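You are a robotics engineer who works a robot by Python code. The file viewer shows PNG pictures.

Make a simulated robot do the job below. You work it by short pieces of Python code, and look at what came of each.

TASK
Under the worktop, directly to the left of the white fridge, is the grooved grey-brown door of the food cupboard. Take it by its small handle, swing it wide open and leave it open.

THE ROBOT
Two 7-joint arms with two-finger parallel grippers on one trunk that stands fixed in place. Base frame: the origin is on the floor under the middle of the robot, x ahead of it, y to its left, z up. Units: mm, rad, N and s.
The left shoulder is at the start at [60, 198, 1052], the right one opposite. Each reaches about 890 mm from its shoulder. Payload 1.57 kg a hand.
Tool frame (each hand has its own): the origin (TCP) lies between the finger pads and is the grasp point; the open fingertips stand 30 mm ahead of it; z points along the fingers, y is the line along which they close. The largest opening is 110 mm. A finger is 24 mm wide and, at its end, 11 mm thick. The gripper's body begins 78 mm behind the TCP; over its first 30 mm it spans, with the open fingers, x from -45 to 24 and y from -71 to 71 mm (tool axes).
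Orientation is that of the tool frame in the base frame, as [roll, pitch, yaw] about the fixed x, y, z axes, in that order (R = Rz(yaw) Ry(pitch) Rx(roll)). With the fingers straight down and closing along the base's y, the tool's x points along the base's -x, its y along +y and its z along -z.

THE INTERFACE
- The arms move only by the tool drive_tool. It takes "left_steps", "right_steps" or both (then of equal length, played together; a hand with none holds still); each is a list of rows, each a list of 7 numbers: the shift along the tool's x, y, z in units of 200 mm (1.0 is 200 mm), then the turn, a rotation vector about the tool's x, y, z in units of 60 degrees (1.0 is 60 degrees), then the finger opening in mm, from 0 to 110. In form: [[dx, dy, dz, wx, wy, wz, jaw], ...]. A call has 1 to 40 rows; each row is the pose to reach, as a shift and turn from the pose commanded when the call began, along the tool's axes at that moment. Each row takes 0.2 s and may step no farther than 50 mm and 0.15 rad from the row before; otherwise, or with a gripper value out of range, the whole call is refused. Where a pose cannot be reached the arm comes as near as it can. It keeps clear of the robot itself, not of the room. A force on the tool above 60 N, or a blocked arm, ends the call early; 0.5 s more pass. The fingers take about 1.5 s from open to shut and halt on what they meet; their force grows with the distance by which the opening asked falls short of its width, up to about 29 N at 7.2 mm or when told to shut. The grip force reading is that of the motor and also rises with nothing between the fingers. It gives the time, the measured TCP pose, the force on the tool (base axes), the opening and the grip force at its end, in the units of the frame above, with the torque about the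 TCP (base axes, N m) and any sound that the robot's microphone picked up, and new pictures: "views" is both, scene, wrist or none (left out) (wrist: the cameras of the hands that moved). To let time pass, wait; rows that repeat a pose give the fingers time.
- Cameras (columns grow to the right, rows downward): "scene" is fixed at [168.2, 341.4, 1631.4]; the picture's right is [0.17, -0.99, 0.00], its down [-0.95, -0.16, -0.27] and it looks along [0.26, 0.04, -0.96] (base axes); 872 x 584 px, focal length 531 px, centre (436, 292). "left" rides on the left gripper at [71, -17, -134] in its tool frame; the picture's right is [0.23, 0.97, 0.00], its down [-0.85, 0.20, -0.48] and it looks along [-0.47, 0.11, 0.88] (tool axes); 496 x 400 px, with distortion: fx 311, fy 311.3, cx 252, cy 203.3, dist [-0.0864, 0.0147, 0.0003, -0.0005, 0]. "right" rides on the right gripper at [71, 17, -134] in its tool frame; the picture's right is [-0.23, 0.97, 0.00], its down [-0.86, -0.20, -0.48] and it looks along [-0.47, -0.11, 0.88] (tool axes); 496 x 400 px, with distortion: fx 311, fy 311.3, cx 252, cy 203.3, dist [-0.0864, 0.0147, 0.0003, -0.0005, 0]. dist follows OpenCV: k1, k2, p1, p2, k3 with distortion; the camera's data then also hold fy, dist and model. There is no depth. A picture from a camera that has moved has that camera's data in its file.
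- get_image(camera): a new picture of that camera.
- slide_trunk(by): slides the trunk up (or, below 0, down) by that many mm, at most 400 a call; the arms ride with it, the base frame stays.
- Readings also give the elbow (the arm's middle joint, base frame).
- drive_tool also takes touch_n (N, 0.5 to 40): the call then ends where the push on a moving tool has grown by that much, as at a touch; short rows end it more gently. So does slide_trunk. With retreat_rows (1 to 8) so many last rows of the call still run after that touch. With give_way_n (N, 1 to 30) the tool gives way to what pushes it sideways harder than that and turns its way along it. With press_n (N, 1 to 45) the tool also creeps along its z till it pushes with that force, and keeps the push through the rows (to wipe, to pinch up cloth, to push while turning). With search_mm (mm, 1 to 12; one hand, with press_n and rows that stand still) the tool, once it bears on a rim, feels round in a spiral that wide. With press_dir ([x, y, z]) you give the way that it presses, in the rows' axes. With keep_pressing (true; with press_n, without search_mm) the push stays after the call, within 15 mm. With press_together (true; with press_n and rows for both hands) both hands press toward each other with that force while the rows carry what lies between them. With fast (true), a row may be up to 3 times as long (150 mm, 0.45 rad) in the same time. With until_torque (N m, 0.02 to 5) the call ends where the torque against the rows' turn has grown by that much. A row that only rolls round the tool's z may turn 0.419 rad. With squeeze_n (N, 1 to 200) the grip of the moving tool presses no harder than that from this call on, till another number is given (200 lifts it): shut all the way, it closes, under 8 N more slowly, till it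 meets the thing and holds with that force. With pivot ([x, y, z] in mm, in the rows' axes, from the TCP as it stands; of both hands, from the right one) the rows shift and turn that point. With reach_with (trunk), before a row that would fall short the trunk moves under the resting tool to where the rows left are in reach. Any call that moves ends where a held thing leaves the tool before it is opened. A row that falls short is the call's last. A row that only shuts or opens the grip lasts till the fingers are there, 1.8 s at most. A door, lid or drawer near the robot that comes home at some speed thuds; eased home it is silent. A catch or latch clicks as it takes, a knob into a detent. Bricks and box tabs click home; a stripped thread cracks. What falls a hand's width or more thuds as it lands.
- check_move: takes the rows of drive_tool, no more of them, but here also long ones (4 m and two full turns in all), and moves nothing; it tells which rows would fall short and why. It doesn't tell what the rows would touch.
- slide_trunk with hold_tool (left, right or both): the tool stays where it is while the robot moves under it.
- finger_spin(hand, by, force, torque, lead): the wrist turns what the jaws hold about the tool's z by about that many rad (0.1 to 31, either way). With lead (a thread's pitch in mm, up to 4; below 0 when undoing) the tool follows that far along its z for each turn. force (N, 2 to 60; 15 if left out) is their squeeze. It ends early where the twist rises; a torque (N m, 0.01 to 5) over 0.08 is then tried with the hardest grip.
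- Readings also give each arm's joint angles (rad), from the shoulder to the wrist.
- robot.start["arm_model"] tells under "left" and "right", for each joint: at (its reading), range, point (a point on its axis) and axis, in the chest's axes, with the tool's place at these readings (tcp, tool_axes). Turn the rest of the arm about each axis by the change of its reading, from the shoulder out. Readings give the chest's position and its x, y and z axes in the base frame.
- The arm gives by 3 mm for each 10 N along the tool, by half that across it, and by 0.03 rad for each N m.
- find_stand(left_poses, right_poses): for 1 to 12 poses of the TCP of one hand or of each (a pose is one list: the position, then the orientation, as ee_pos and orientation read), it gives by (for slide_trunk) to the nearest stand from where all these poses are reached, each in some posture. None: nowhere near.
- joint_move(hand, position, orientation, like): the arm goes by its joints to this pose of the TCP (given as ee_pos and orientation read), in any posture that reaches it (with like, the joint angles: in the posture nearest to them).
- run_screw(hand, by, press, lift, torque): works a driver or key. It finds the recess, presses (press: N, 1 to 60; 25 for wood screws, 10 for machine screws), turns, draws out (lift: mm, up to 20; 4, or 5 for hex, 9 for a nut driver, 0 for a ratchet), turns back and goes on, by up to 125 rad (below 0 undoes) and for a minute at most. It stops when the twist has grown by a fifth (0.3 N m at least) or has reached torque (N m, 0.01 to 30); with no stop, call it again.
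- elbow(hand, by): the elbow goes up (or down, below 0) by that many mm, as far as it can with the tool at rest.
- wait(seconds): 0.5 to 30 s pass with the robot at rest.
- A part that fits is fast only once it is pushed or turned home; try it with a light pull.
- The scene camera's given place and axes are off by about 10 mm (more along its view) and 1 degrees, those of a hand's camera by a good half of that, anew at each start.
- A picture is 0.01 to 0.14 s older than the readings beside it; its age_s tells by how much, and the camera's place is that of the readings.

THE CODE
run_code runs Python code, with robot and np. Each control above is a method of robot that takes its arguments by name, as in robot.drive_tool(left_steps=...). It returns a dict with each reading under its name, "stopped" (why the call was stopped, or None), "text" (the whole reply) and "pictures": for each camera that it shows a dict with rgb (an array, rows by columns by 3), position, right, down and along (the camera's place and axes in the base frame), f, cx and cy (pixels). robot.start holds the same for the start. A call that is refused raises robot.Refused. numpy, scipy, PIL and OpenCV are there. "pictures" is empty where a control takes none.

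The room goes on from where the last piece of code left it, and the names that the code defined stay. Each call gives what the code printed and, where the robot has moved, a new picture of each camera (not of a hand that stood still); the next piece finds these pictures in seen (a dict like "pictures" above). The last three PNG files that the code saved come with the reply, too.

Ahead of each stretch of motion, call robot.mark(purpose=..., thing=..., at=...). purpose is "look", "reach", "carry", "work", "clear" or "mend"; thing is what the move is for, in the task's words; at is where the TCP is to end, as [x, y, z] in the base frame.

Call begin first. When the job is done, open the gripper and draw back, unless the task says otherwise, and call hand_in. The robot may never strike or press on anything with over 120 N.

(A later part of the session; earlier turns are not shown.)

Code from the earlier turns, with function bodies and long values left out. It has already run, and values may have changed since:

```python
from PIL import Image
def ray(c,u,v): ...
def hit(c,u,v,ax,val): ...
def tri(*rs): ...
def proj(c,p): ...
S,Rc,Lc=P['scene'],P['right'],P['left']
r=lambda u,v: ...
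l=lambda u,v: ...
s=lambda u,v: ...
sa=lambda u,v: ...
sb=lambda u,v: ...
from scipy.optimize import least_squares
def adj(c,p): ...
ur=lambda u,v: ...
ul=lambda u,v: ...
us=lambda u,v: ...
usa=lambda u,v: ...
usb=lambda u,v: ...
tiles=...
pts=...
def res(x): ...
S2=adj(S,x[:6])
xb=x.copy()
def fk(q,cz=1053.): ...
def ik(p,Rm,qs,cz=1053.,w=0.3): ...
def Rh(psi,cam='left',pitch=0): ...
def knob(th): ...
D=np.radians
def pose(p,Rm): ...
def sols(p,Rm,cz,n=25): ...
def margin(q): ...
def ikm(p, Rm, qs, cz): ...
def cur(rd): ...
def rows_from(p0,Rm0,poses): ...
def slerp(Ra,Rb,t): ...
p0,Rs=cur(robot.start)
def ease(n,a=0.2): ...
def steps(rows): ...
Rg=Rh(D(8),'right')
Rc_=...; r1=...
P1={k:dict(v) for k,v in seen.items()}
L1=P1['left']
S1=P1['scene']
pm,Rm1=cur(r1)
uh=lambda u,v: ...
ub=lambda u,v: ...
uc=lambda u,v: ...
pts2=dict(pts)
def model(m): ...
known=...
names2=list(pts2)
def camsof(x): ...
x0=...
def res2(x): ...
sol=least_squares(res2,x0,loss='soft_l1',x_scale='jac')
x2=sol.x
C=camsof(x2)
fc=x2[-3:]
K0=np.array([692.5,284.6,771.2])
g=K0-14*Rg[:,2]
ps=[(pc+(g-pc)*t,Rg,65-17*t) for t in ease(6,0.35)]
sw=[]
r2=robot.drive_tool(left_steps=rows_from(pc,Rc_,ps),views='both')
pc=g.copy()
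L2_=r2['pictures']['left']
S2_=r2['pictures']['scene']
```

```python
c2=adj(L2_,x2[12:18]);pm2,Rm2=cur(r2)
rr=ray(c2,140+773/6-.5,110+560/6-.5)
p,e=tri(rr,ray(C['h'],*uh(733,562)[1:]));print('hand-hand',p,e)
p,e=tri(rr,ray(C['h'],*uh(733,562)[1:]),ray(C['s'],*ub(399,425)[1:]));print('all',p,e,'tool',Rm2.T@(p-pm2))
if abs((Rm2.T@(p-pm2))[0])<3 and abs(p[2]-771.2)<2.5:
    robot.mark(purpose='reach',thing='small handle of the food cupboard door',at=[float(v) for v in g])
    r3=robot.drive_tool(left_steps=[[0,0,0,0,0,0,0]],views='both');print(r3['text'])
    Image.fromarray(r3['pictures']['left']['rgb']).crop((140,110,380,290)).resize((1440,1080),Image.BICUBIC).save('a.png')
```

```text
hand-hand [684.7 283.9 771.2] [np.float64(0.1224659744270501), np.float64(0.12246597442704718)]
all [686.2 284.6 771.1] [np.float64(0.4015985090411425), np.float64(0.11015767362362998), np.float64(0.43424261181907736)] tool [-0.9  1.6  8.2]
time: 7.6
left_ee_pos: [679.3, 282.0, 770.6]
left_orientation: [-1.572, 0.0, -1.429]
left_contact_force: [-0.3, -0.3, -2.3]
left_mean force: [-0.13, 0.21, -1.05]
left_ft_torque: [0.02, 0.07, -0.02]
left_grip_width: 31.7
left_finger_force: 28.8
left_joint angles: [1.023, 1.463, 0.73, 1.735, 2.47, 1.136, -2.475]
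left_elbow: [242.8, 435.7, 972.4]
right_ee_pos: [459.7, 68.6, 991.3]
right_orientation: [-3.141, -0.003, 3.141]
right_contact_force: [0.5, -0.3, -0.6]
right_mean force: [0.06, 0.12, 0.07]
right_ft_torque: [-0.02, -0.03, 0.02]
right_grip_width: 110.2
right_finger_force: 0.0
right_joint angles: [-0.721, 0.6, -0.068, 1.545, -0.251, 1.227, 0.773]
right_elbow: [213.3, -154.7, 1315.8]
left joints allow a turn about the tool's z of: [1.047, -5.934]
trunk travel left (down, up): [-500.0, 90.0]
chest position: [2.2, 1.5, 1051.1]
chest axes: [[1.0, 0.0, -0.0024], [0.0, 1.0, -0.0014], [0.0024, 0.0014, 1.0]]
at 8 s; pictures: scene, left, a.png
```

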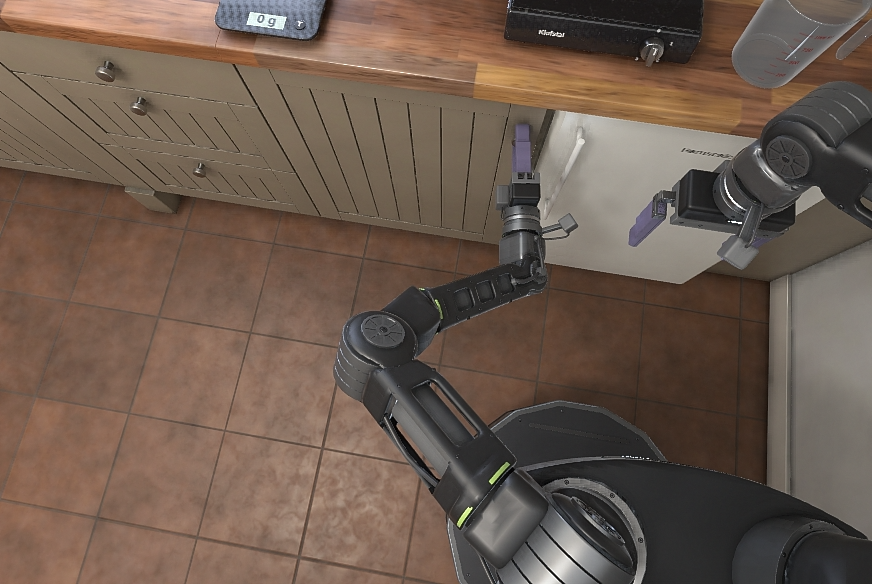

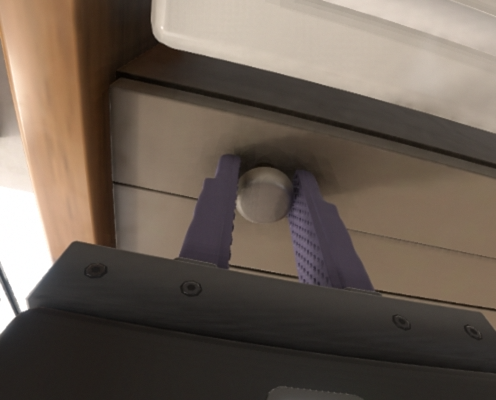

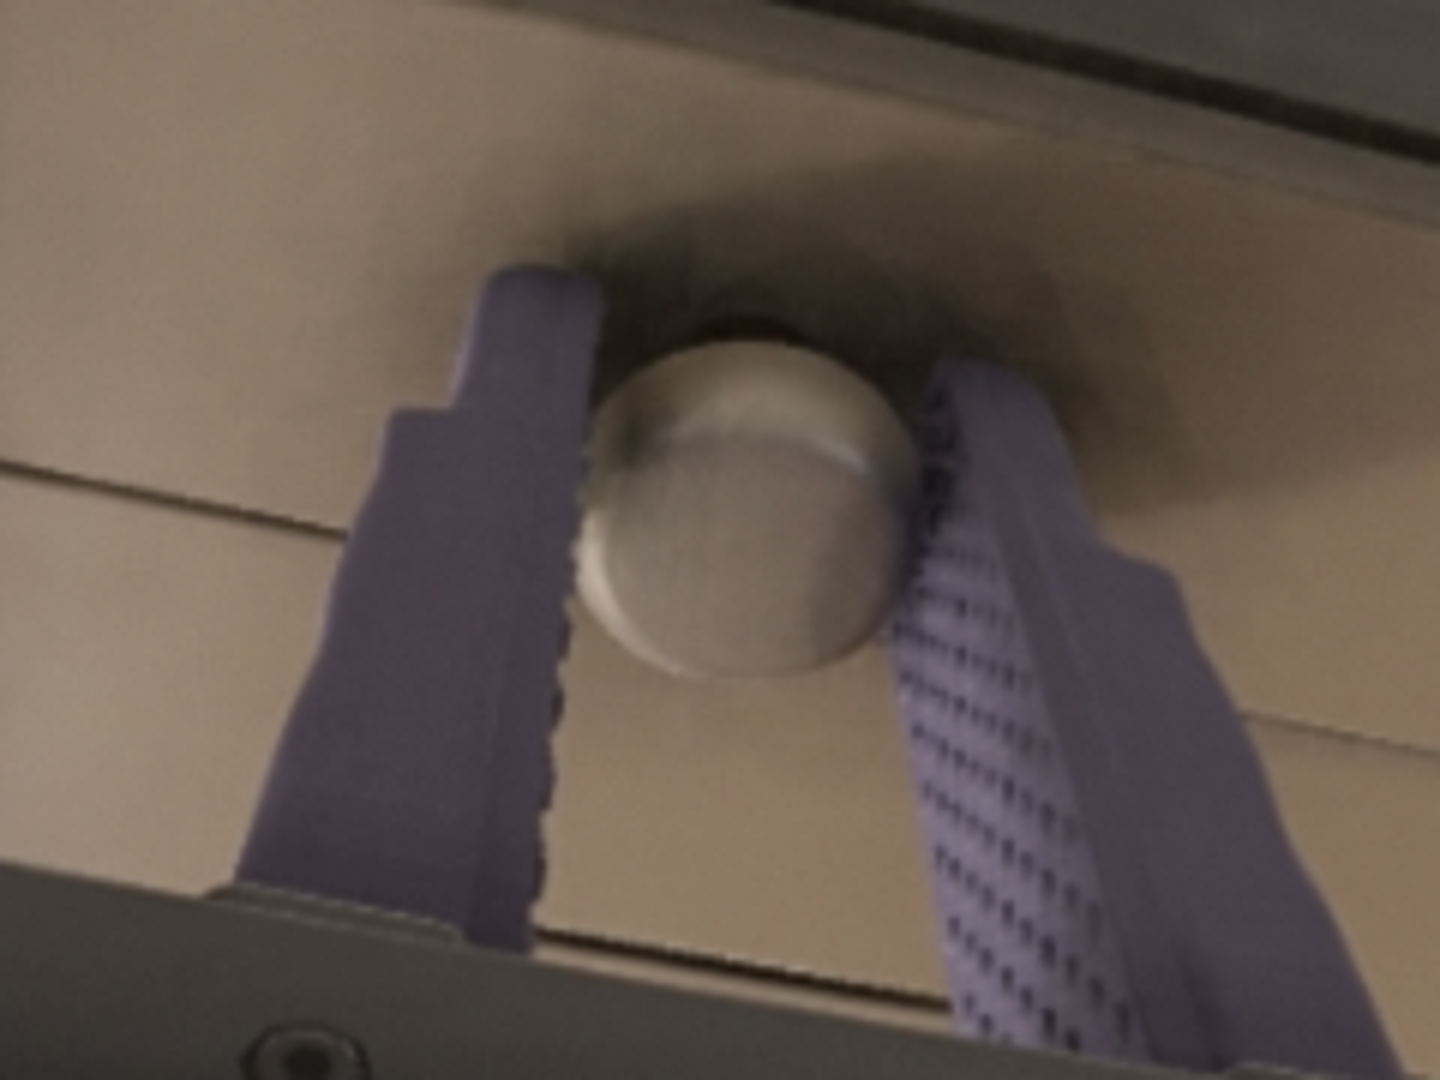

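```python
H=np.array([722.,797.,771.2])
def tcp(th,psi=8): 
    Rm=Rh(D(psi),'right'); return knob(D(th))-14*Rm[:,2],Rm
ths=[0.3,0.9,1.9,3.3,5.1,7.2,9.4,11.6,13.8,16,18,19.7,21,21.7,22]
ps=[(*tcp(t),0) for t in ths]
rows=rows_from(pc,Rc_,ps);print(steps(rows))
robot.mark(purpose='work',thing='food cupboard door',at=[float(v) for v in ps[-1][0]])
r4=robot.drive_tool(left_steps=rows,views='both');print(r4['text'],ps[-1][0])
pc,Rc_=ps[-1][0].copy(),ps[-1][1].copy()
Image.fromarray(r4['pictures']['left']['rgb']).crop((140,110,380,290)).resize((1440,1080),Image.BICUBIC).save('a.png')
Image.fromarray(r4['pictures']['scene']['rgb']).crop((200,40,600,340)).resize((1600,1200),Image.BICUBIC).save('b.png')
```

```text
(np.float64(19.706116553971746), 0.0)
time: 11.0
left_ee_pos: [489.0, 328.3, 769.3]
left_orientation: [-1.577, -0.003, -1.434]
left_contact_force: [-2.9, -4.4, -5.5]
left_ft_torque: [-0.03, 0.28, -0.12]
left_grip_width: 31.7
left_finger_force: 28.9
left_joint angles: [1.588, 1.375, 0.625, 2.22, 2.059, 1.183, -2.508]
left_elbow: [75.6, 497.0, 980.5]
right_ee_pos: [459.5, 68.4, 991.1]
right_orientation: [-3.141, -0.003, 3.141]
right_contact_force: [0.3, -0.9, 0.0]
right_ft_torque: [0.0, 0.01, 0.0]
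right_grip_width: 110.2
right_finger_force: 0.0
right_joint angles: [-0.719, 0.606, -0.07, 1.55, -0.251, 1.216, 0.773]
right_elbow: [218.2, -152.1, 1320.4]
left joints allow a turn about the tool's z of: [0.524, -5.934]
trunk travel left (down, up): [-500.0, 90.0]
chest position: [1.9, 1.2, 1054.3]
chest axes: [[1.0, 0.0, -0.0016], [0.0, 1.0, -0.0013], [0.0016, 0.0013, 1.0]] [488.8 331.  771.2]
at 11 s; pictures: scene, left, a.png, b.png
```

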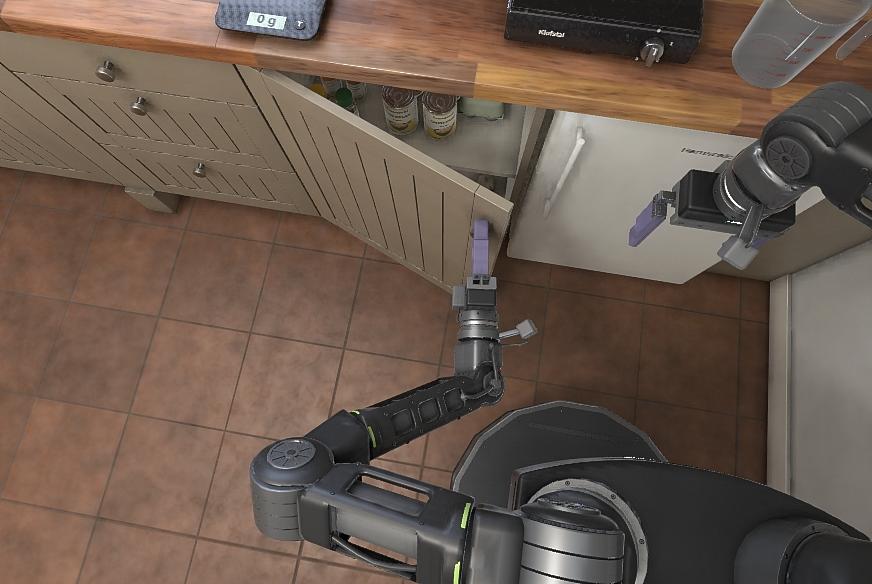

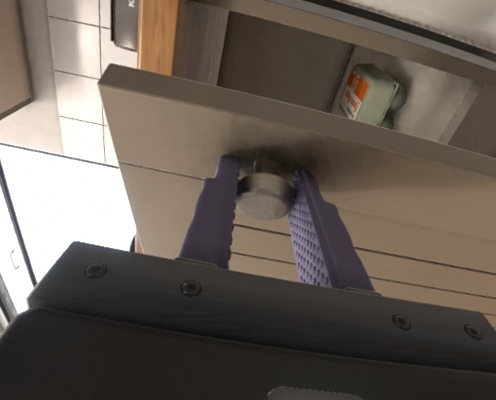

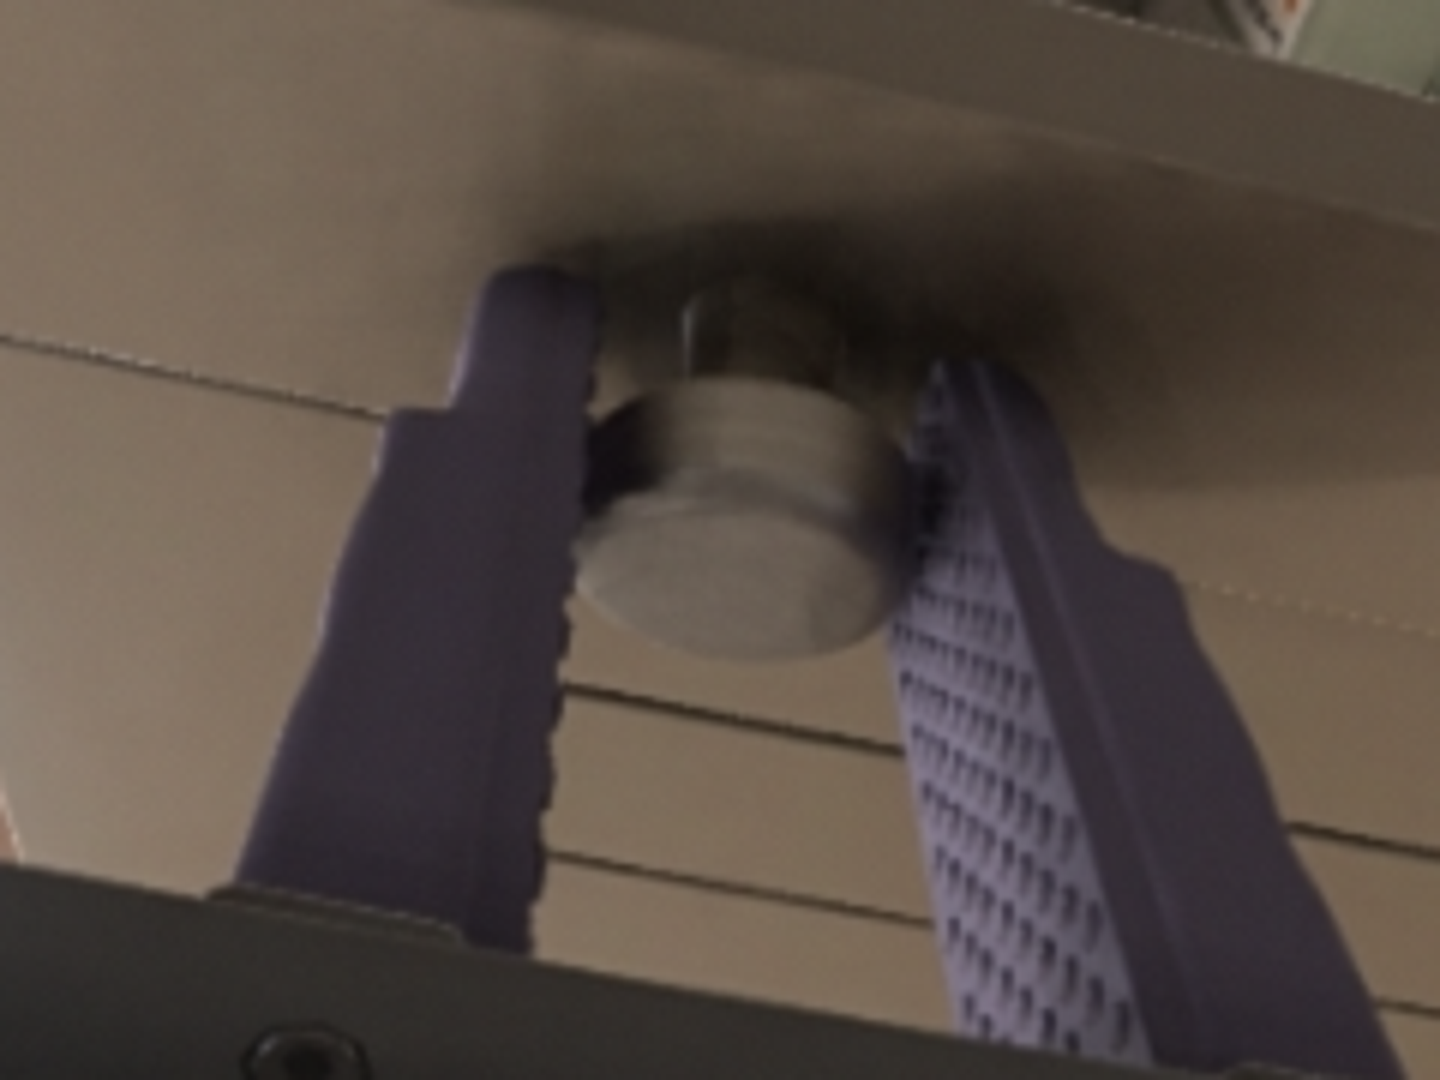

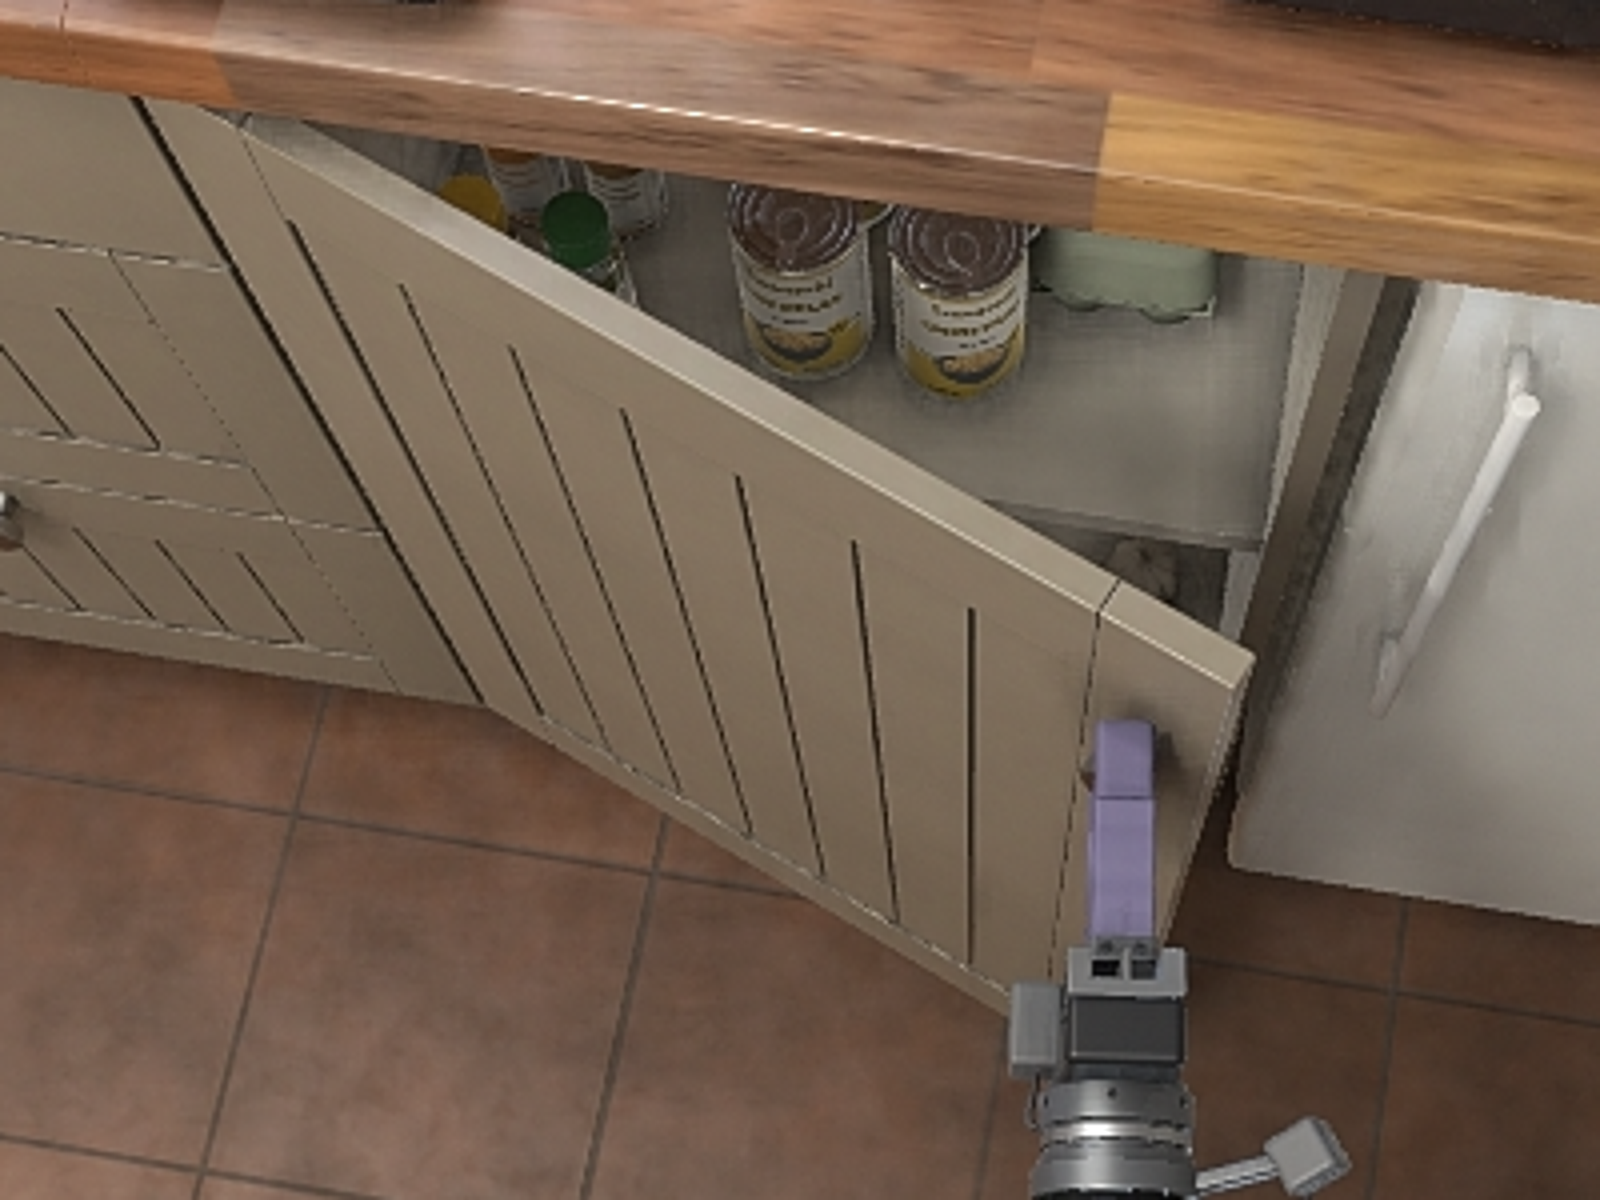

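```python
Sx=C['s']
ux=lambda u,v:(200+u/4-.5,40+v/4-.5)
a=hit(Sx,*ux(1236,688),2,861.2);b=hit(Sx,*ux(243,128),2,861.2);c=hit(Sx,*ux(1098,613),2,861.2)
print(a,b,c,np.degrees(np.arctan2(b[0]-a[0],b[1]-a[1])))
pm4,Rm4=cur(r4);pm3,Rm3=cur(r3)
k3=pm3+14*Rm3[:,2];k4=pm4+14*Rm4[:,2]
for hx in (716,718,720,722): print(hx,np.linalg.norm((k4-[hx,797.5,0])[:2])-np.linalg.norm((k3-[hx,797.5,0])[:2]))
H=np.array([718.,797.5,770.6]);K0=np.array([692.8,284.4,770.6])
print(tcp(22)[0],pc)
ths=22+34*ease(16,0.25)
ps=[(*tcp(t),0) for t in ths]
rest=[(*tcp(t,8 if t<=76 else 8+(t-76)/3),0) for t in range(60,89,4)]
rows=rows_from(pc,Rc_,ps);print(steps(rows))
ck=robot.check_move(left_steps=rows_from(pc,Rc_,ps+rest))['text'];print(ck)
if 'every row' in ck:
    robot.mark(purpose='work',thing='food cupboard door',at=[float(v) for v in ps[-1][0]])
    r5=robot.drive_tool(left_steps=rows,views='both');print(r5['text'],ps[-1][0])
    pc,Rc_=ps[-1][0].copy(),ps[-1][1].copy()
    Image.fromarray(r5['pictures']['left']['rgb']).crop((140,110,380,290)).resize((1440,1080),Image.BICUBIC).save('a.png')
    Image.fromarray(r5['pictures']['scene']['rgb']).crop((160,40,560,440)).resize((1200,1200),Image.BICUBIC).save('b.png')
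```

```text
[511.8 291.8 861.2] [696.3 736.7 861.2] [534.6 349.4 861.2] 22.515934839689727
716 -0.4283662152920442
718 0.3120491591847667
720 1.0511181966722916
722 1.7888141380991556
[488.6 329.3 770.6] [488.8 331.  771.2]
(np.float64(23.180289115560214), 0.0)
every row is in reach
time: 14.5
left_ee_pos: [264.2, 526.2, 770.1]
left_orientation: [-1.567, -0.005, -1.433]
left_contact_force: [-1.4, -1.7, -0.9]
left_ft_torque: [-0.09, -0.04, -0.09]
left_grip_width: 31.7
left_finger_force: 29.0
left_joint angles: [2.035, 0.984, 0.384, 2.005, 1.403, 1.332, -1.686]
left_elbow: [-49.1, 482.6, 1099.1]
right_ee_pos: [458.7, 69.1, 991.3]
right_orientation: [-3.141, -0.001, 3.141]
right_contact_force: [0.8, -1.1, -0.2]
right_ft_torque: [0.01, -0.01, -0.02]
right_grip_width: 110.2
right_finger_force: 0.1
right_joint angles: [-0.719, 0.604, -0.07, 1.545, -0.25, 1.223, 0.771]
right_elbow: [214.4, -151.5, 1317.6]
left joints allow a turn about the tool's z of: [1.396, -4.712]
trunk travel left (down, up): [-500.0, 90.0]
chest position: [0.1, 2.2, 1051.7]
chest axes: [[1.0, 0.0001, -0.0005], [-0.0001, 1.0, -0.0019], [0.0005, 0.0019, 1.0]] [264.7 529.5 770.6]
at 14 s; pictures: scene, left, a.png, b.png
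```

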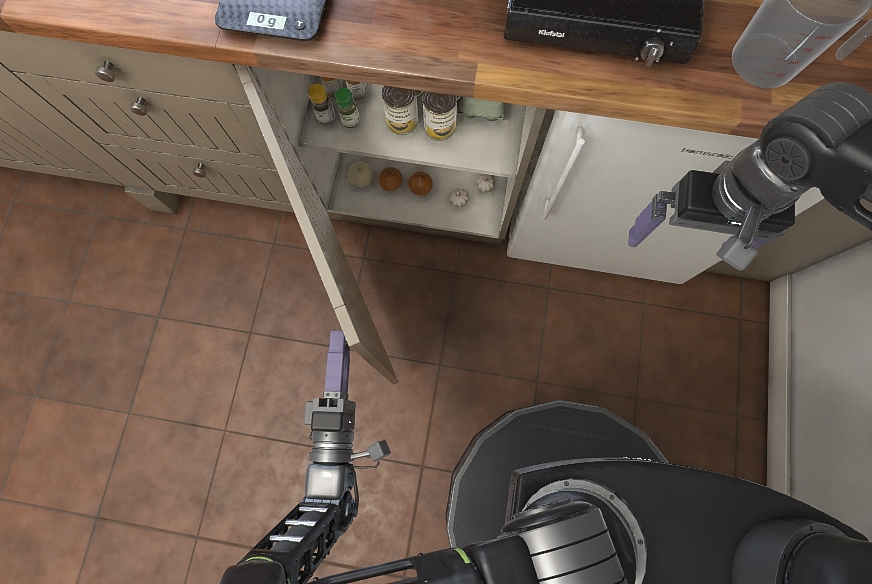

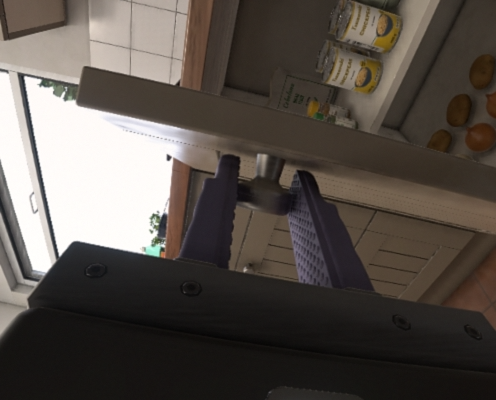

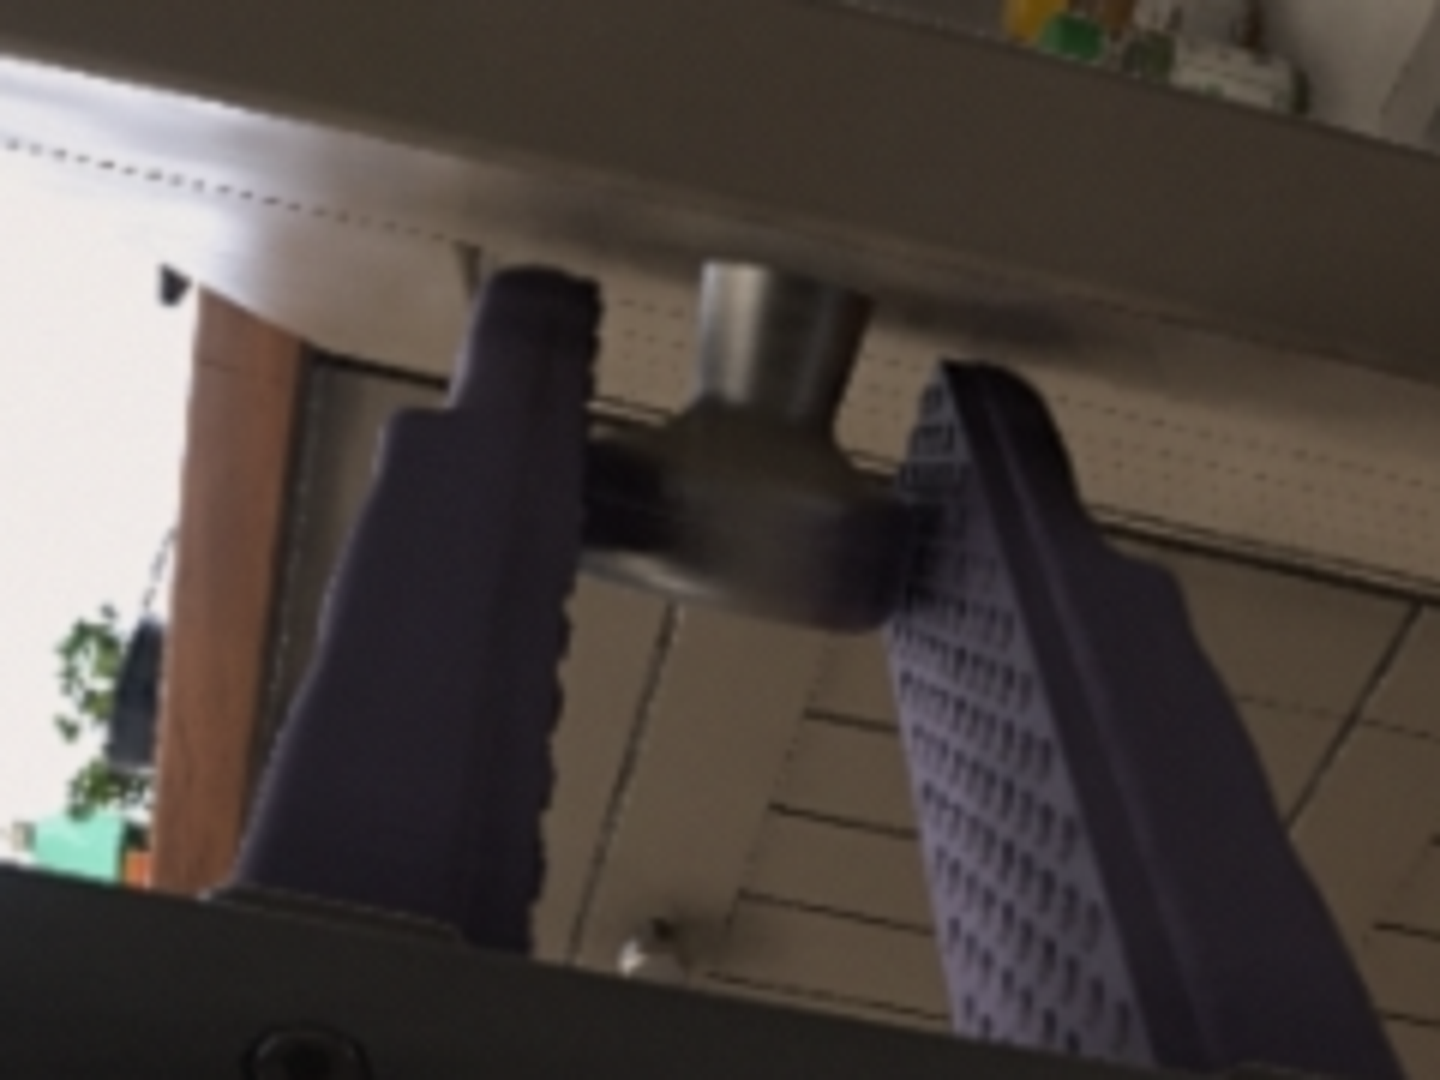

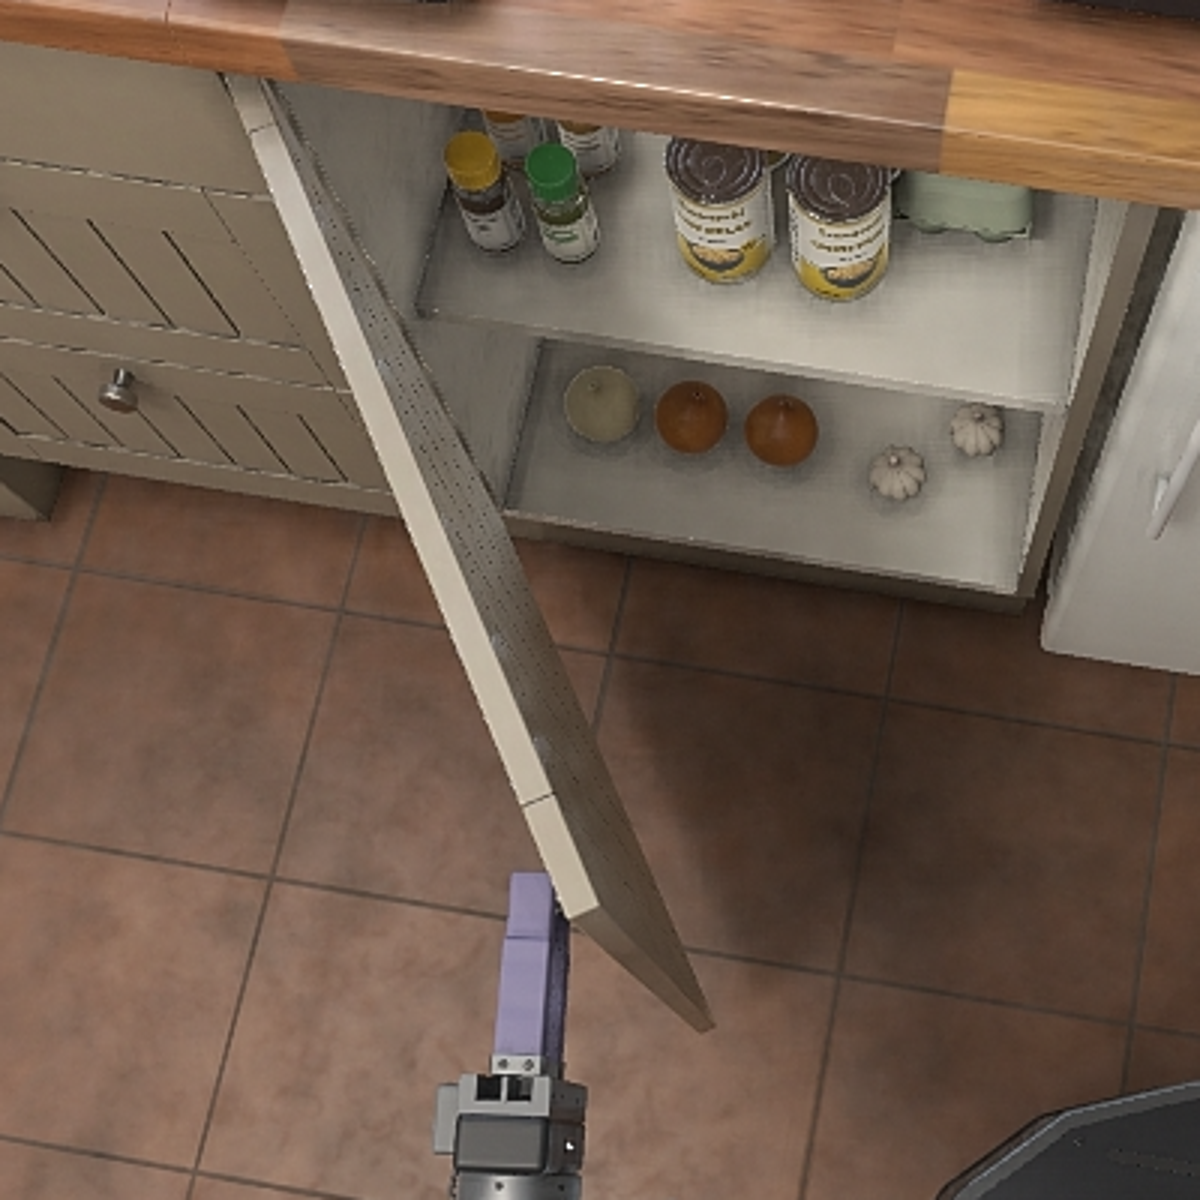

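```python
pm5,Rm5=cur(r5);k5=pm5+14*Rm5[:,2]
for hh in ([718,797.5],[717,797.5],[717,796],[718,795]):
    print(hh,[round(np.linalg.norm(k[:2]-hh)-np.linalg.norm(k3[:2]-hh),1) for k in (k4,k5)])
H=np.array([717.5,796.5,770.4]);K0=np.array([692.8,284.4,770.4])
def psi_of(t,pe=11): return 8 if t<=70 else 8+(t-70)/18*(pe-8)
for thE,pe in ((88,11),(87,11),(86,10)):
    ths=56+(thE-56)*ease(16,0.3)
    ps=[(*tcp(t,psi_of(t,pe)),0) for t in ths]
    pe_,Re=ps[-1][:2]
    for back in ([[-25,0],[-50,4],[-75,15],[-100,35],[-120,60],[-135,90]],):
        ret=[(pe_+b*Re[:,2]+[0,0,u],Re,70) for b,u in back]
        print(thE,pe,pe_,robot.check_move(left_steps=rows_from(pc,Rc_,ps+ret))['text'])
```

```text
[718, 797.5] [np.float64(0.3), np.float64(1.7)]
[717, 797.5] [np.float64(-0.1), np.float64(0.9)]
[717, 796] [np.float64(0.1), np.float64(1.6)]
[718, 795] [np.float64(0.5), np.float64(2.9)]
88 11 [191.1 800.6 770.4] left hand would fall short: row 21, 22 (row 21: joint 1, 6 at its end (1 is at the shoulder); short by 32.0 mm and 0.0 rad; another posture of the arm reaches the last pose; with reach_with the robot looks for a place from which the rows are in reach)
87 11 [191.1 791.7 770.4] left hand would fall short: row 20, 21, 22 (row 20: joint 1, 6 at its end (1 is at the shoulder); short by 8.0 mm and 0.0 rad; another posture of the arm reaches the last pose; with reach_with the robot looks for a place from which the rows are in reach)
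86 10 [191.1 783.  770.4] left hand would fall short: row 20, 21, 22 (row 20: joint 1, 6 at its end (1 is at the shoulder); short by 15.0 mm and 0.0 rad; another posture of the arm reaches the last pose; with reach_with the robot looks for a place from which the rows are in reach)
at 14 s; pictures: scene
```

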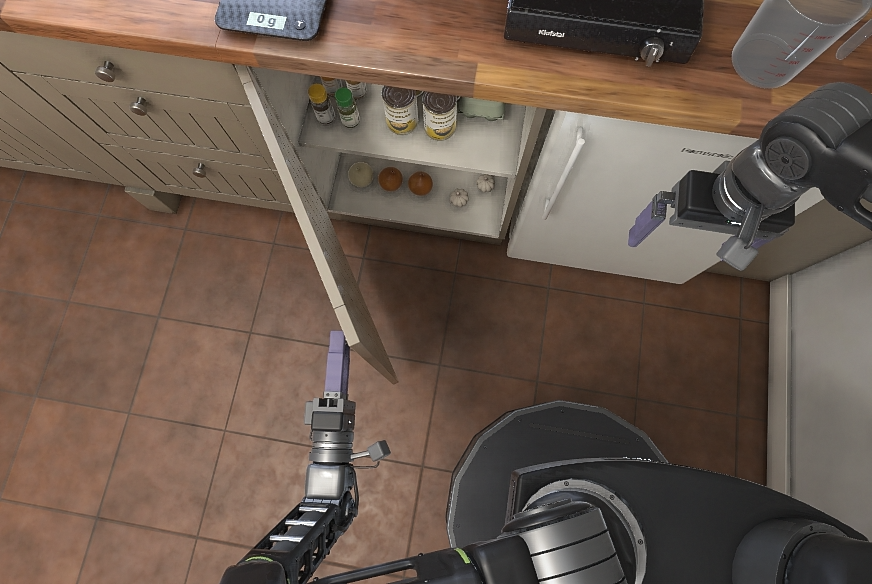

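```python
H=np.array([717.,797.5,770.4])
ths=56+(88-56)*ease(17,0.33)
ps=[(*tcp(t,psi_of(t,11)),0) for t in ths]
rows=rows_from(pc,Rc_,ps);print(steps(rows))
ck=robot.check_move(left_steps=rows)['text'];print(ck)
if 'every row' in ck:
    robot.mark(purpose='work',thing='food cupboard door',at=[float(v) for v in ps[-1][0]])
    r6=robot.drive_tool(left_steps=rows,views='both');print(r6['text'],ps[-1][0])
    pc,Rc_=ps[-1][0].copy(),ps[-1][1].copy()
    Image.fromarray(r6['pictures']['left']['rgb']).crop((140,110,380,290)).resize((1440,1080),Image.BICUBIC).save('a.png')
    Image.fromarray(r6['pictures']['scene']['rgb']).crop((60,40,460,500)).resize((1200,1380),Image.BICUBIC).save('b.png')
```

```text
(np.float64(22.14095262325155), 0.007184460510376383)
every row is in reach
time: 18.3
left_ee_pos: [188.7, 800.3, 770.4]
left_orientation: [-1.571, -0.003, -1.388]
left_contact_force: [-1.8, 1.5, -0.8]
left_ft_torque: [-0.04, 0.05, -0.07]
left_grip_width: 31.7
left_finger_force: 29.4
left_joint angles: [1.93, 1.426, 0.609, 0.62, 1.042, 1.429, -0.719]
left_elbow: [-29.3, 481.5, 971.1]
right_ee_pos: [457.2, 69.7, 990.5]
right_orientation: [-3.141, -0.001, 3.141]
right_contact_force: [-0.6, -0.5, 0.3]
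right_ft_torque: [0.03, -0.01, 0.02]
right_grip_width: 110.2
right_finger_force: 0.0
right_joint angles: [-0.716, 0.607, -0.068, 1.553, -0.253, 1.211, 0.771]
right_elbow: [215.9, -153.7, 1319.6]
left joints allow a turn about the tool's z of: [2.269, -3.665]
trunk travel left (down, up): [-500.0, 90.0]
chest position: [1.3, 1.9, 1055.4]
chest axes: [[1.0, 0.0001, -0.0003], [-0.0001, 1.0, -0.0021], [0.0003, 0.0021, 1.0]] [189.6 801.1 770.4]
at 18 s; pictures: scene, left, a.png, b.png
```

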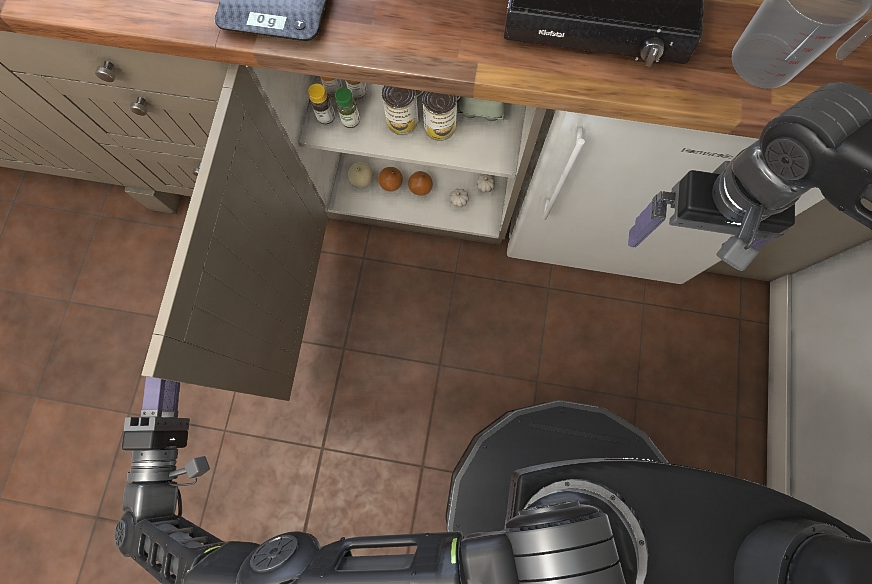

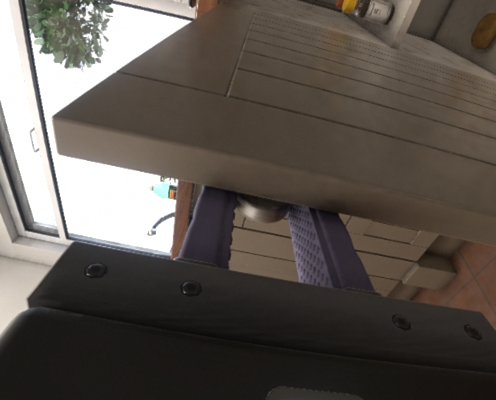

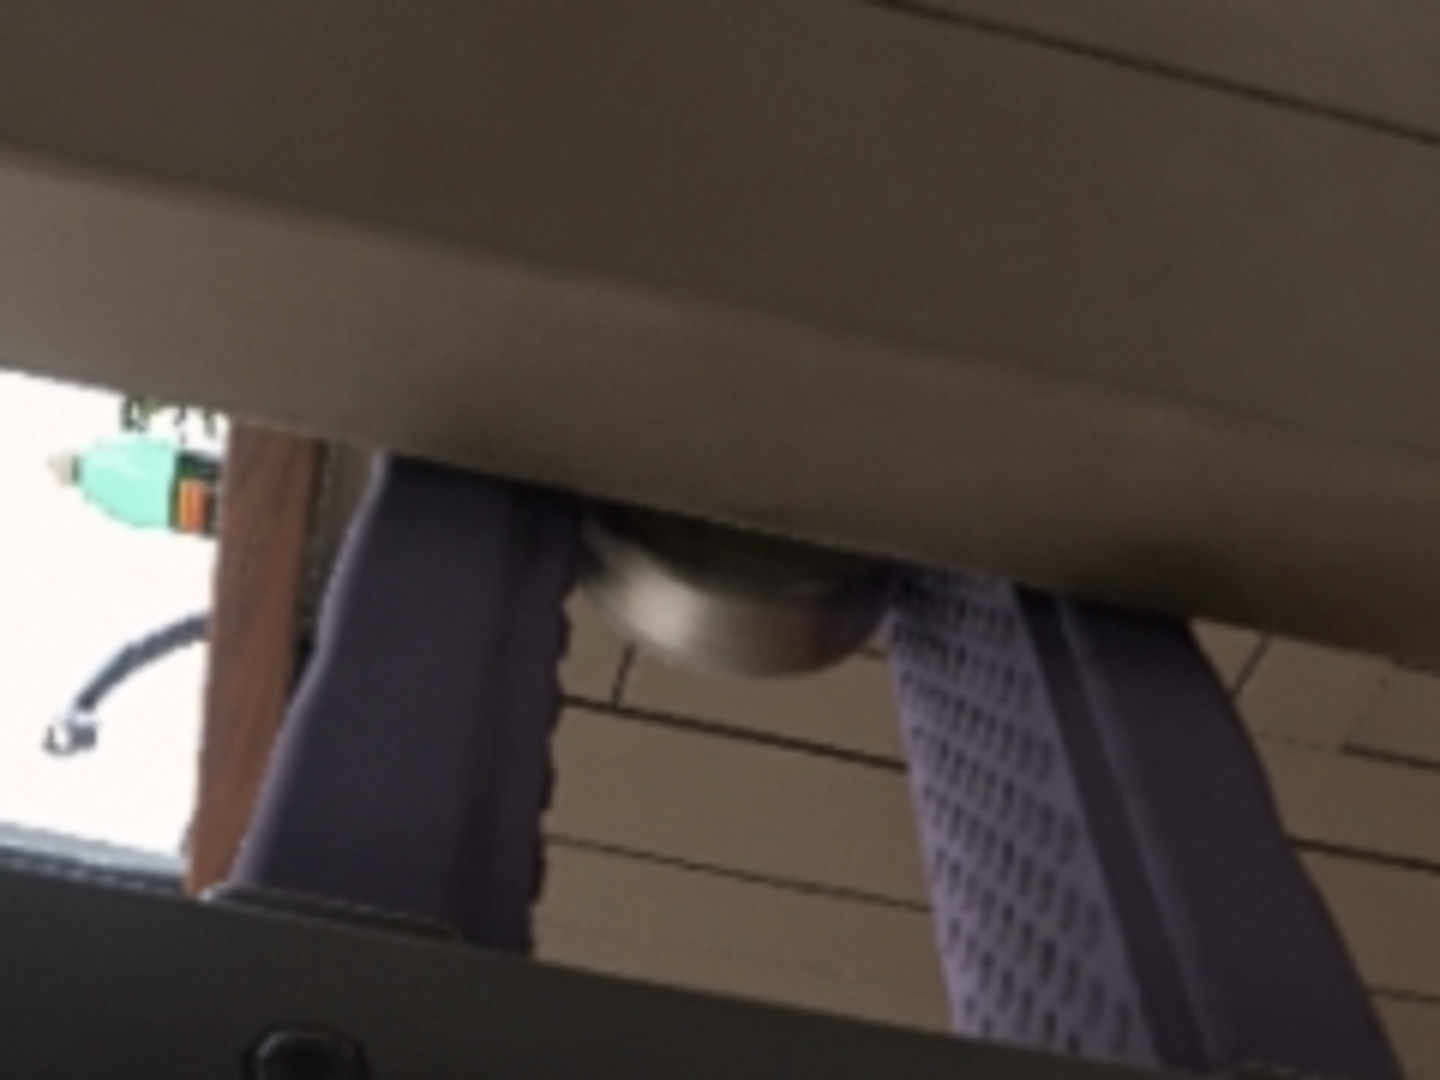

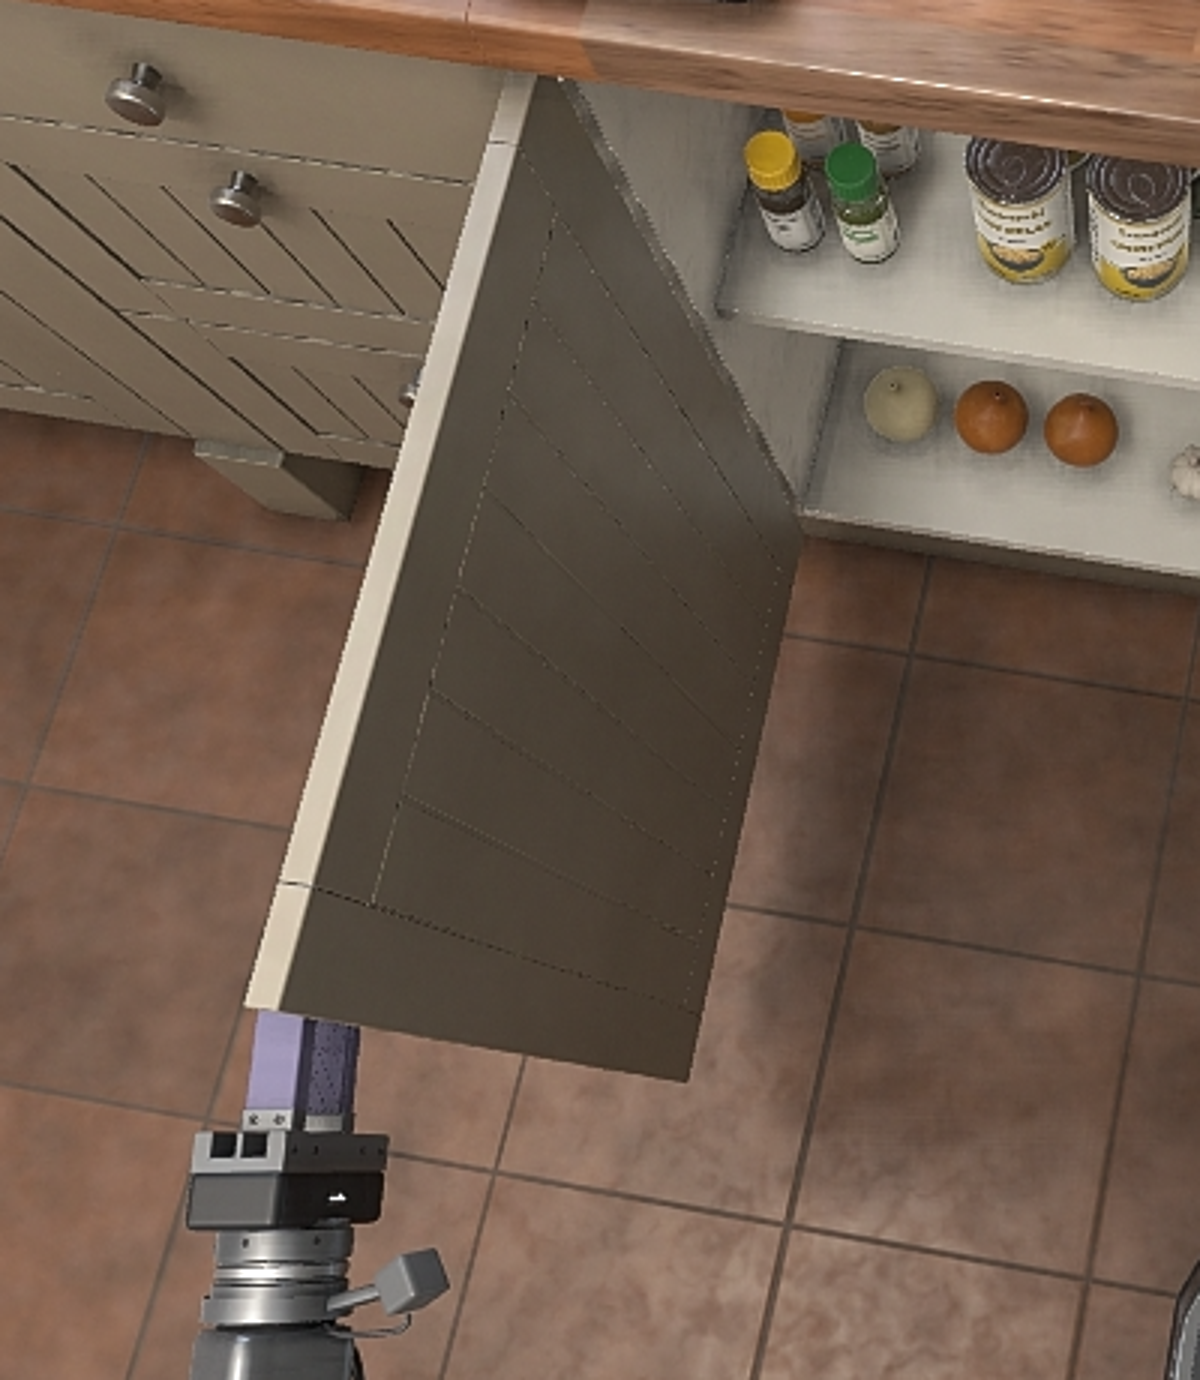

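```python
a=hit(Sx,60+245/3-.5,40+1005/3-.5,2,861.2);b=hit(Sx,60+489/3-.5,40+142/3-.5,2,861.2)
print(a,b,np.degrees(np.arctan2(b[0]-a[0],b[1]-a[1])))
way=[(0,0,0,11,56),(-7,0.5,0,11.3,62),(-22,1.5,1,12.3,70),(-42,3,4,14.5,78),(-63,4,10,18,86),(-82,4,18,22,93),(-97,4,26,25.5,100),(-107,4,32,28,106),(-111,4,35,29,110)]
ps=[(pc+[dx,dy,dz],Rh(D(ps_),'right'),j) for dx,dy,dz,ps_,j in way]
for p,Rm,j in ps: print((Rm.T@(a-p))[[0,2]],end=' ')
rows=rows_from(pc,Rc_,ps);rows[0]=[0,0,0,0,0,0,56];print(steps(rows))
ck=robot.check_move(left_steps=rows)['text'];print(ck)
if 'every row' in ck:
    robot.mark(purpose='clear',thing='small handle of the food cupboard door',at=[float(v) for v in ps[-1][0]])
    r7=robot.drive_tool(left_steps=rows,views='both');print(r7['text'],ps[-1][0])
    pc,Rc_=ps[-1][0].copy(),ps[-1][1].copy()
    Image.fromarray(r7['pictures']['scene']['rgb']).crop((60,40,460,500)).resize((1200,1380),Image.BICUBIC).save('b.png')
```

```text
[175.4 783.3 861.2] [657.6 792.  861.2] 88.96761162480493
[ 14.7 -17.3] [ 16.5 -10.6] [20.5  3.5] [27.1 21.7] [35.8 39.7] [45.6 54.7] [55.3 65.4] [62.8 71.7] [66.  74.1] (np.float64(21.86321110907545), 0.06981317007977322)
every row is in reach
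time: 21.7
left_ee_pos: [78.7, 804.7, 805.3]
left_orientation: [-1.571, -0.002, -1.065]
left_contact_force: [-0.3, -0.1, -0.3]
left_ft_torque: [-0.04, -0.05, 0.02]
left_grip_width: 109.2
left_finger_force: 0.0
left_joint angles: [2.269, 1.19, 0.656, 1.154, 1.265, 1.253, -0.97]
left_elbow: [-114.2, 456.1, 1049.5]
right_ee_pos: [457.2, 69.5, 990.6]
right_orientation: [-3.141, -0.001, 3.141]
right_contact_force: [0.2, 0.8, -0.2]
right_ft_torque: [-0.01, -0.01, -0.09]
right_grip_width: 110.2
right_finger_force: 0.0
right_joint angles: [-0.717, 0.606, -0.068, 1.545, -0.251, 1.222, 0.771]
right_elbow: [218.8, -154.9, 1315.1]
left joints allow a turn about the tool's z of: [1.92, -3.84]
trunk travel left (down, up): [-504.0, 86.0]
chest position: [0.2, 2.4, 1052.4]
chest axes: [[1.0, 0.0, -0.0002], [0.0, 1.0, -0.0019], [0.0002, 0.0019, 1.0]] [ 78.6 805.1 805.4]
at 22 s; pictures: scene, left, b.png
```

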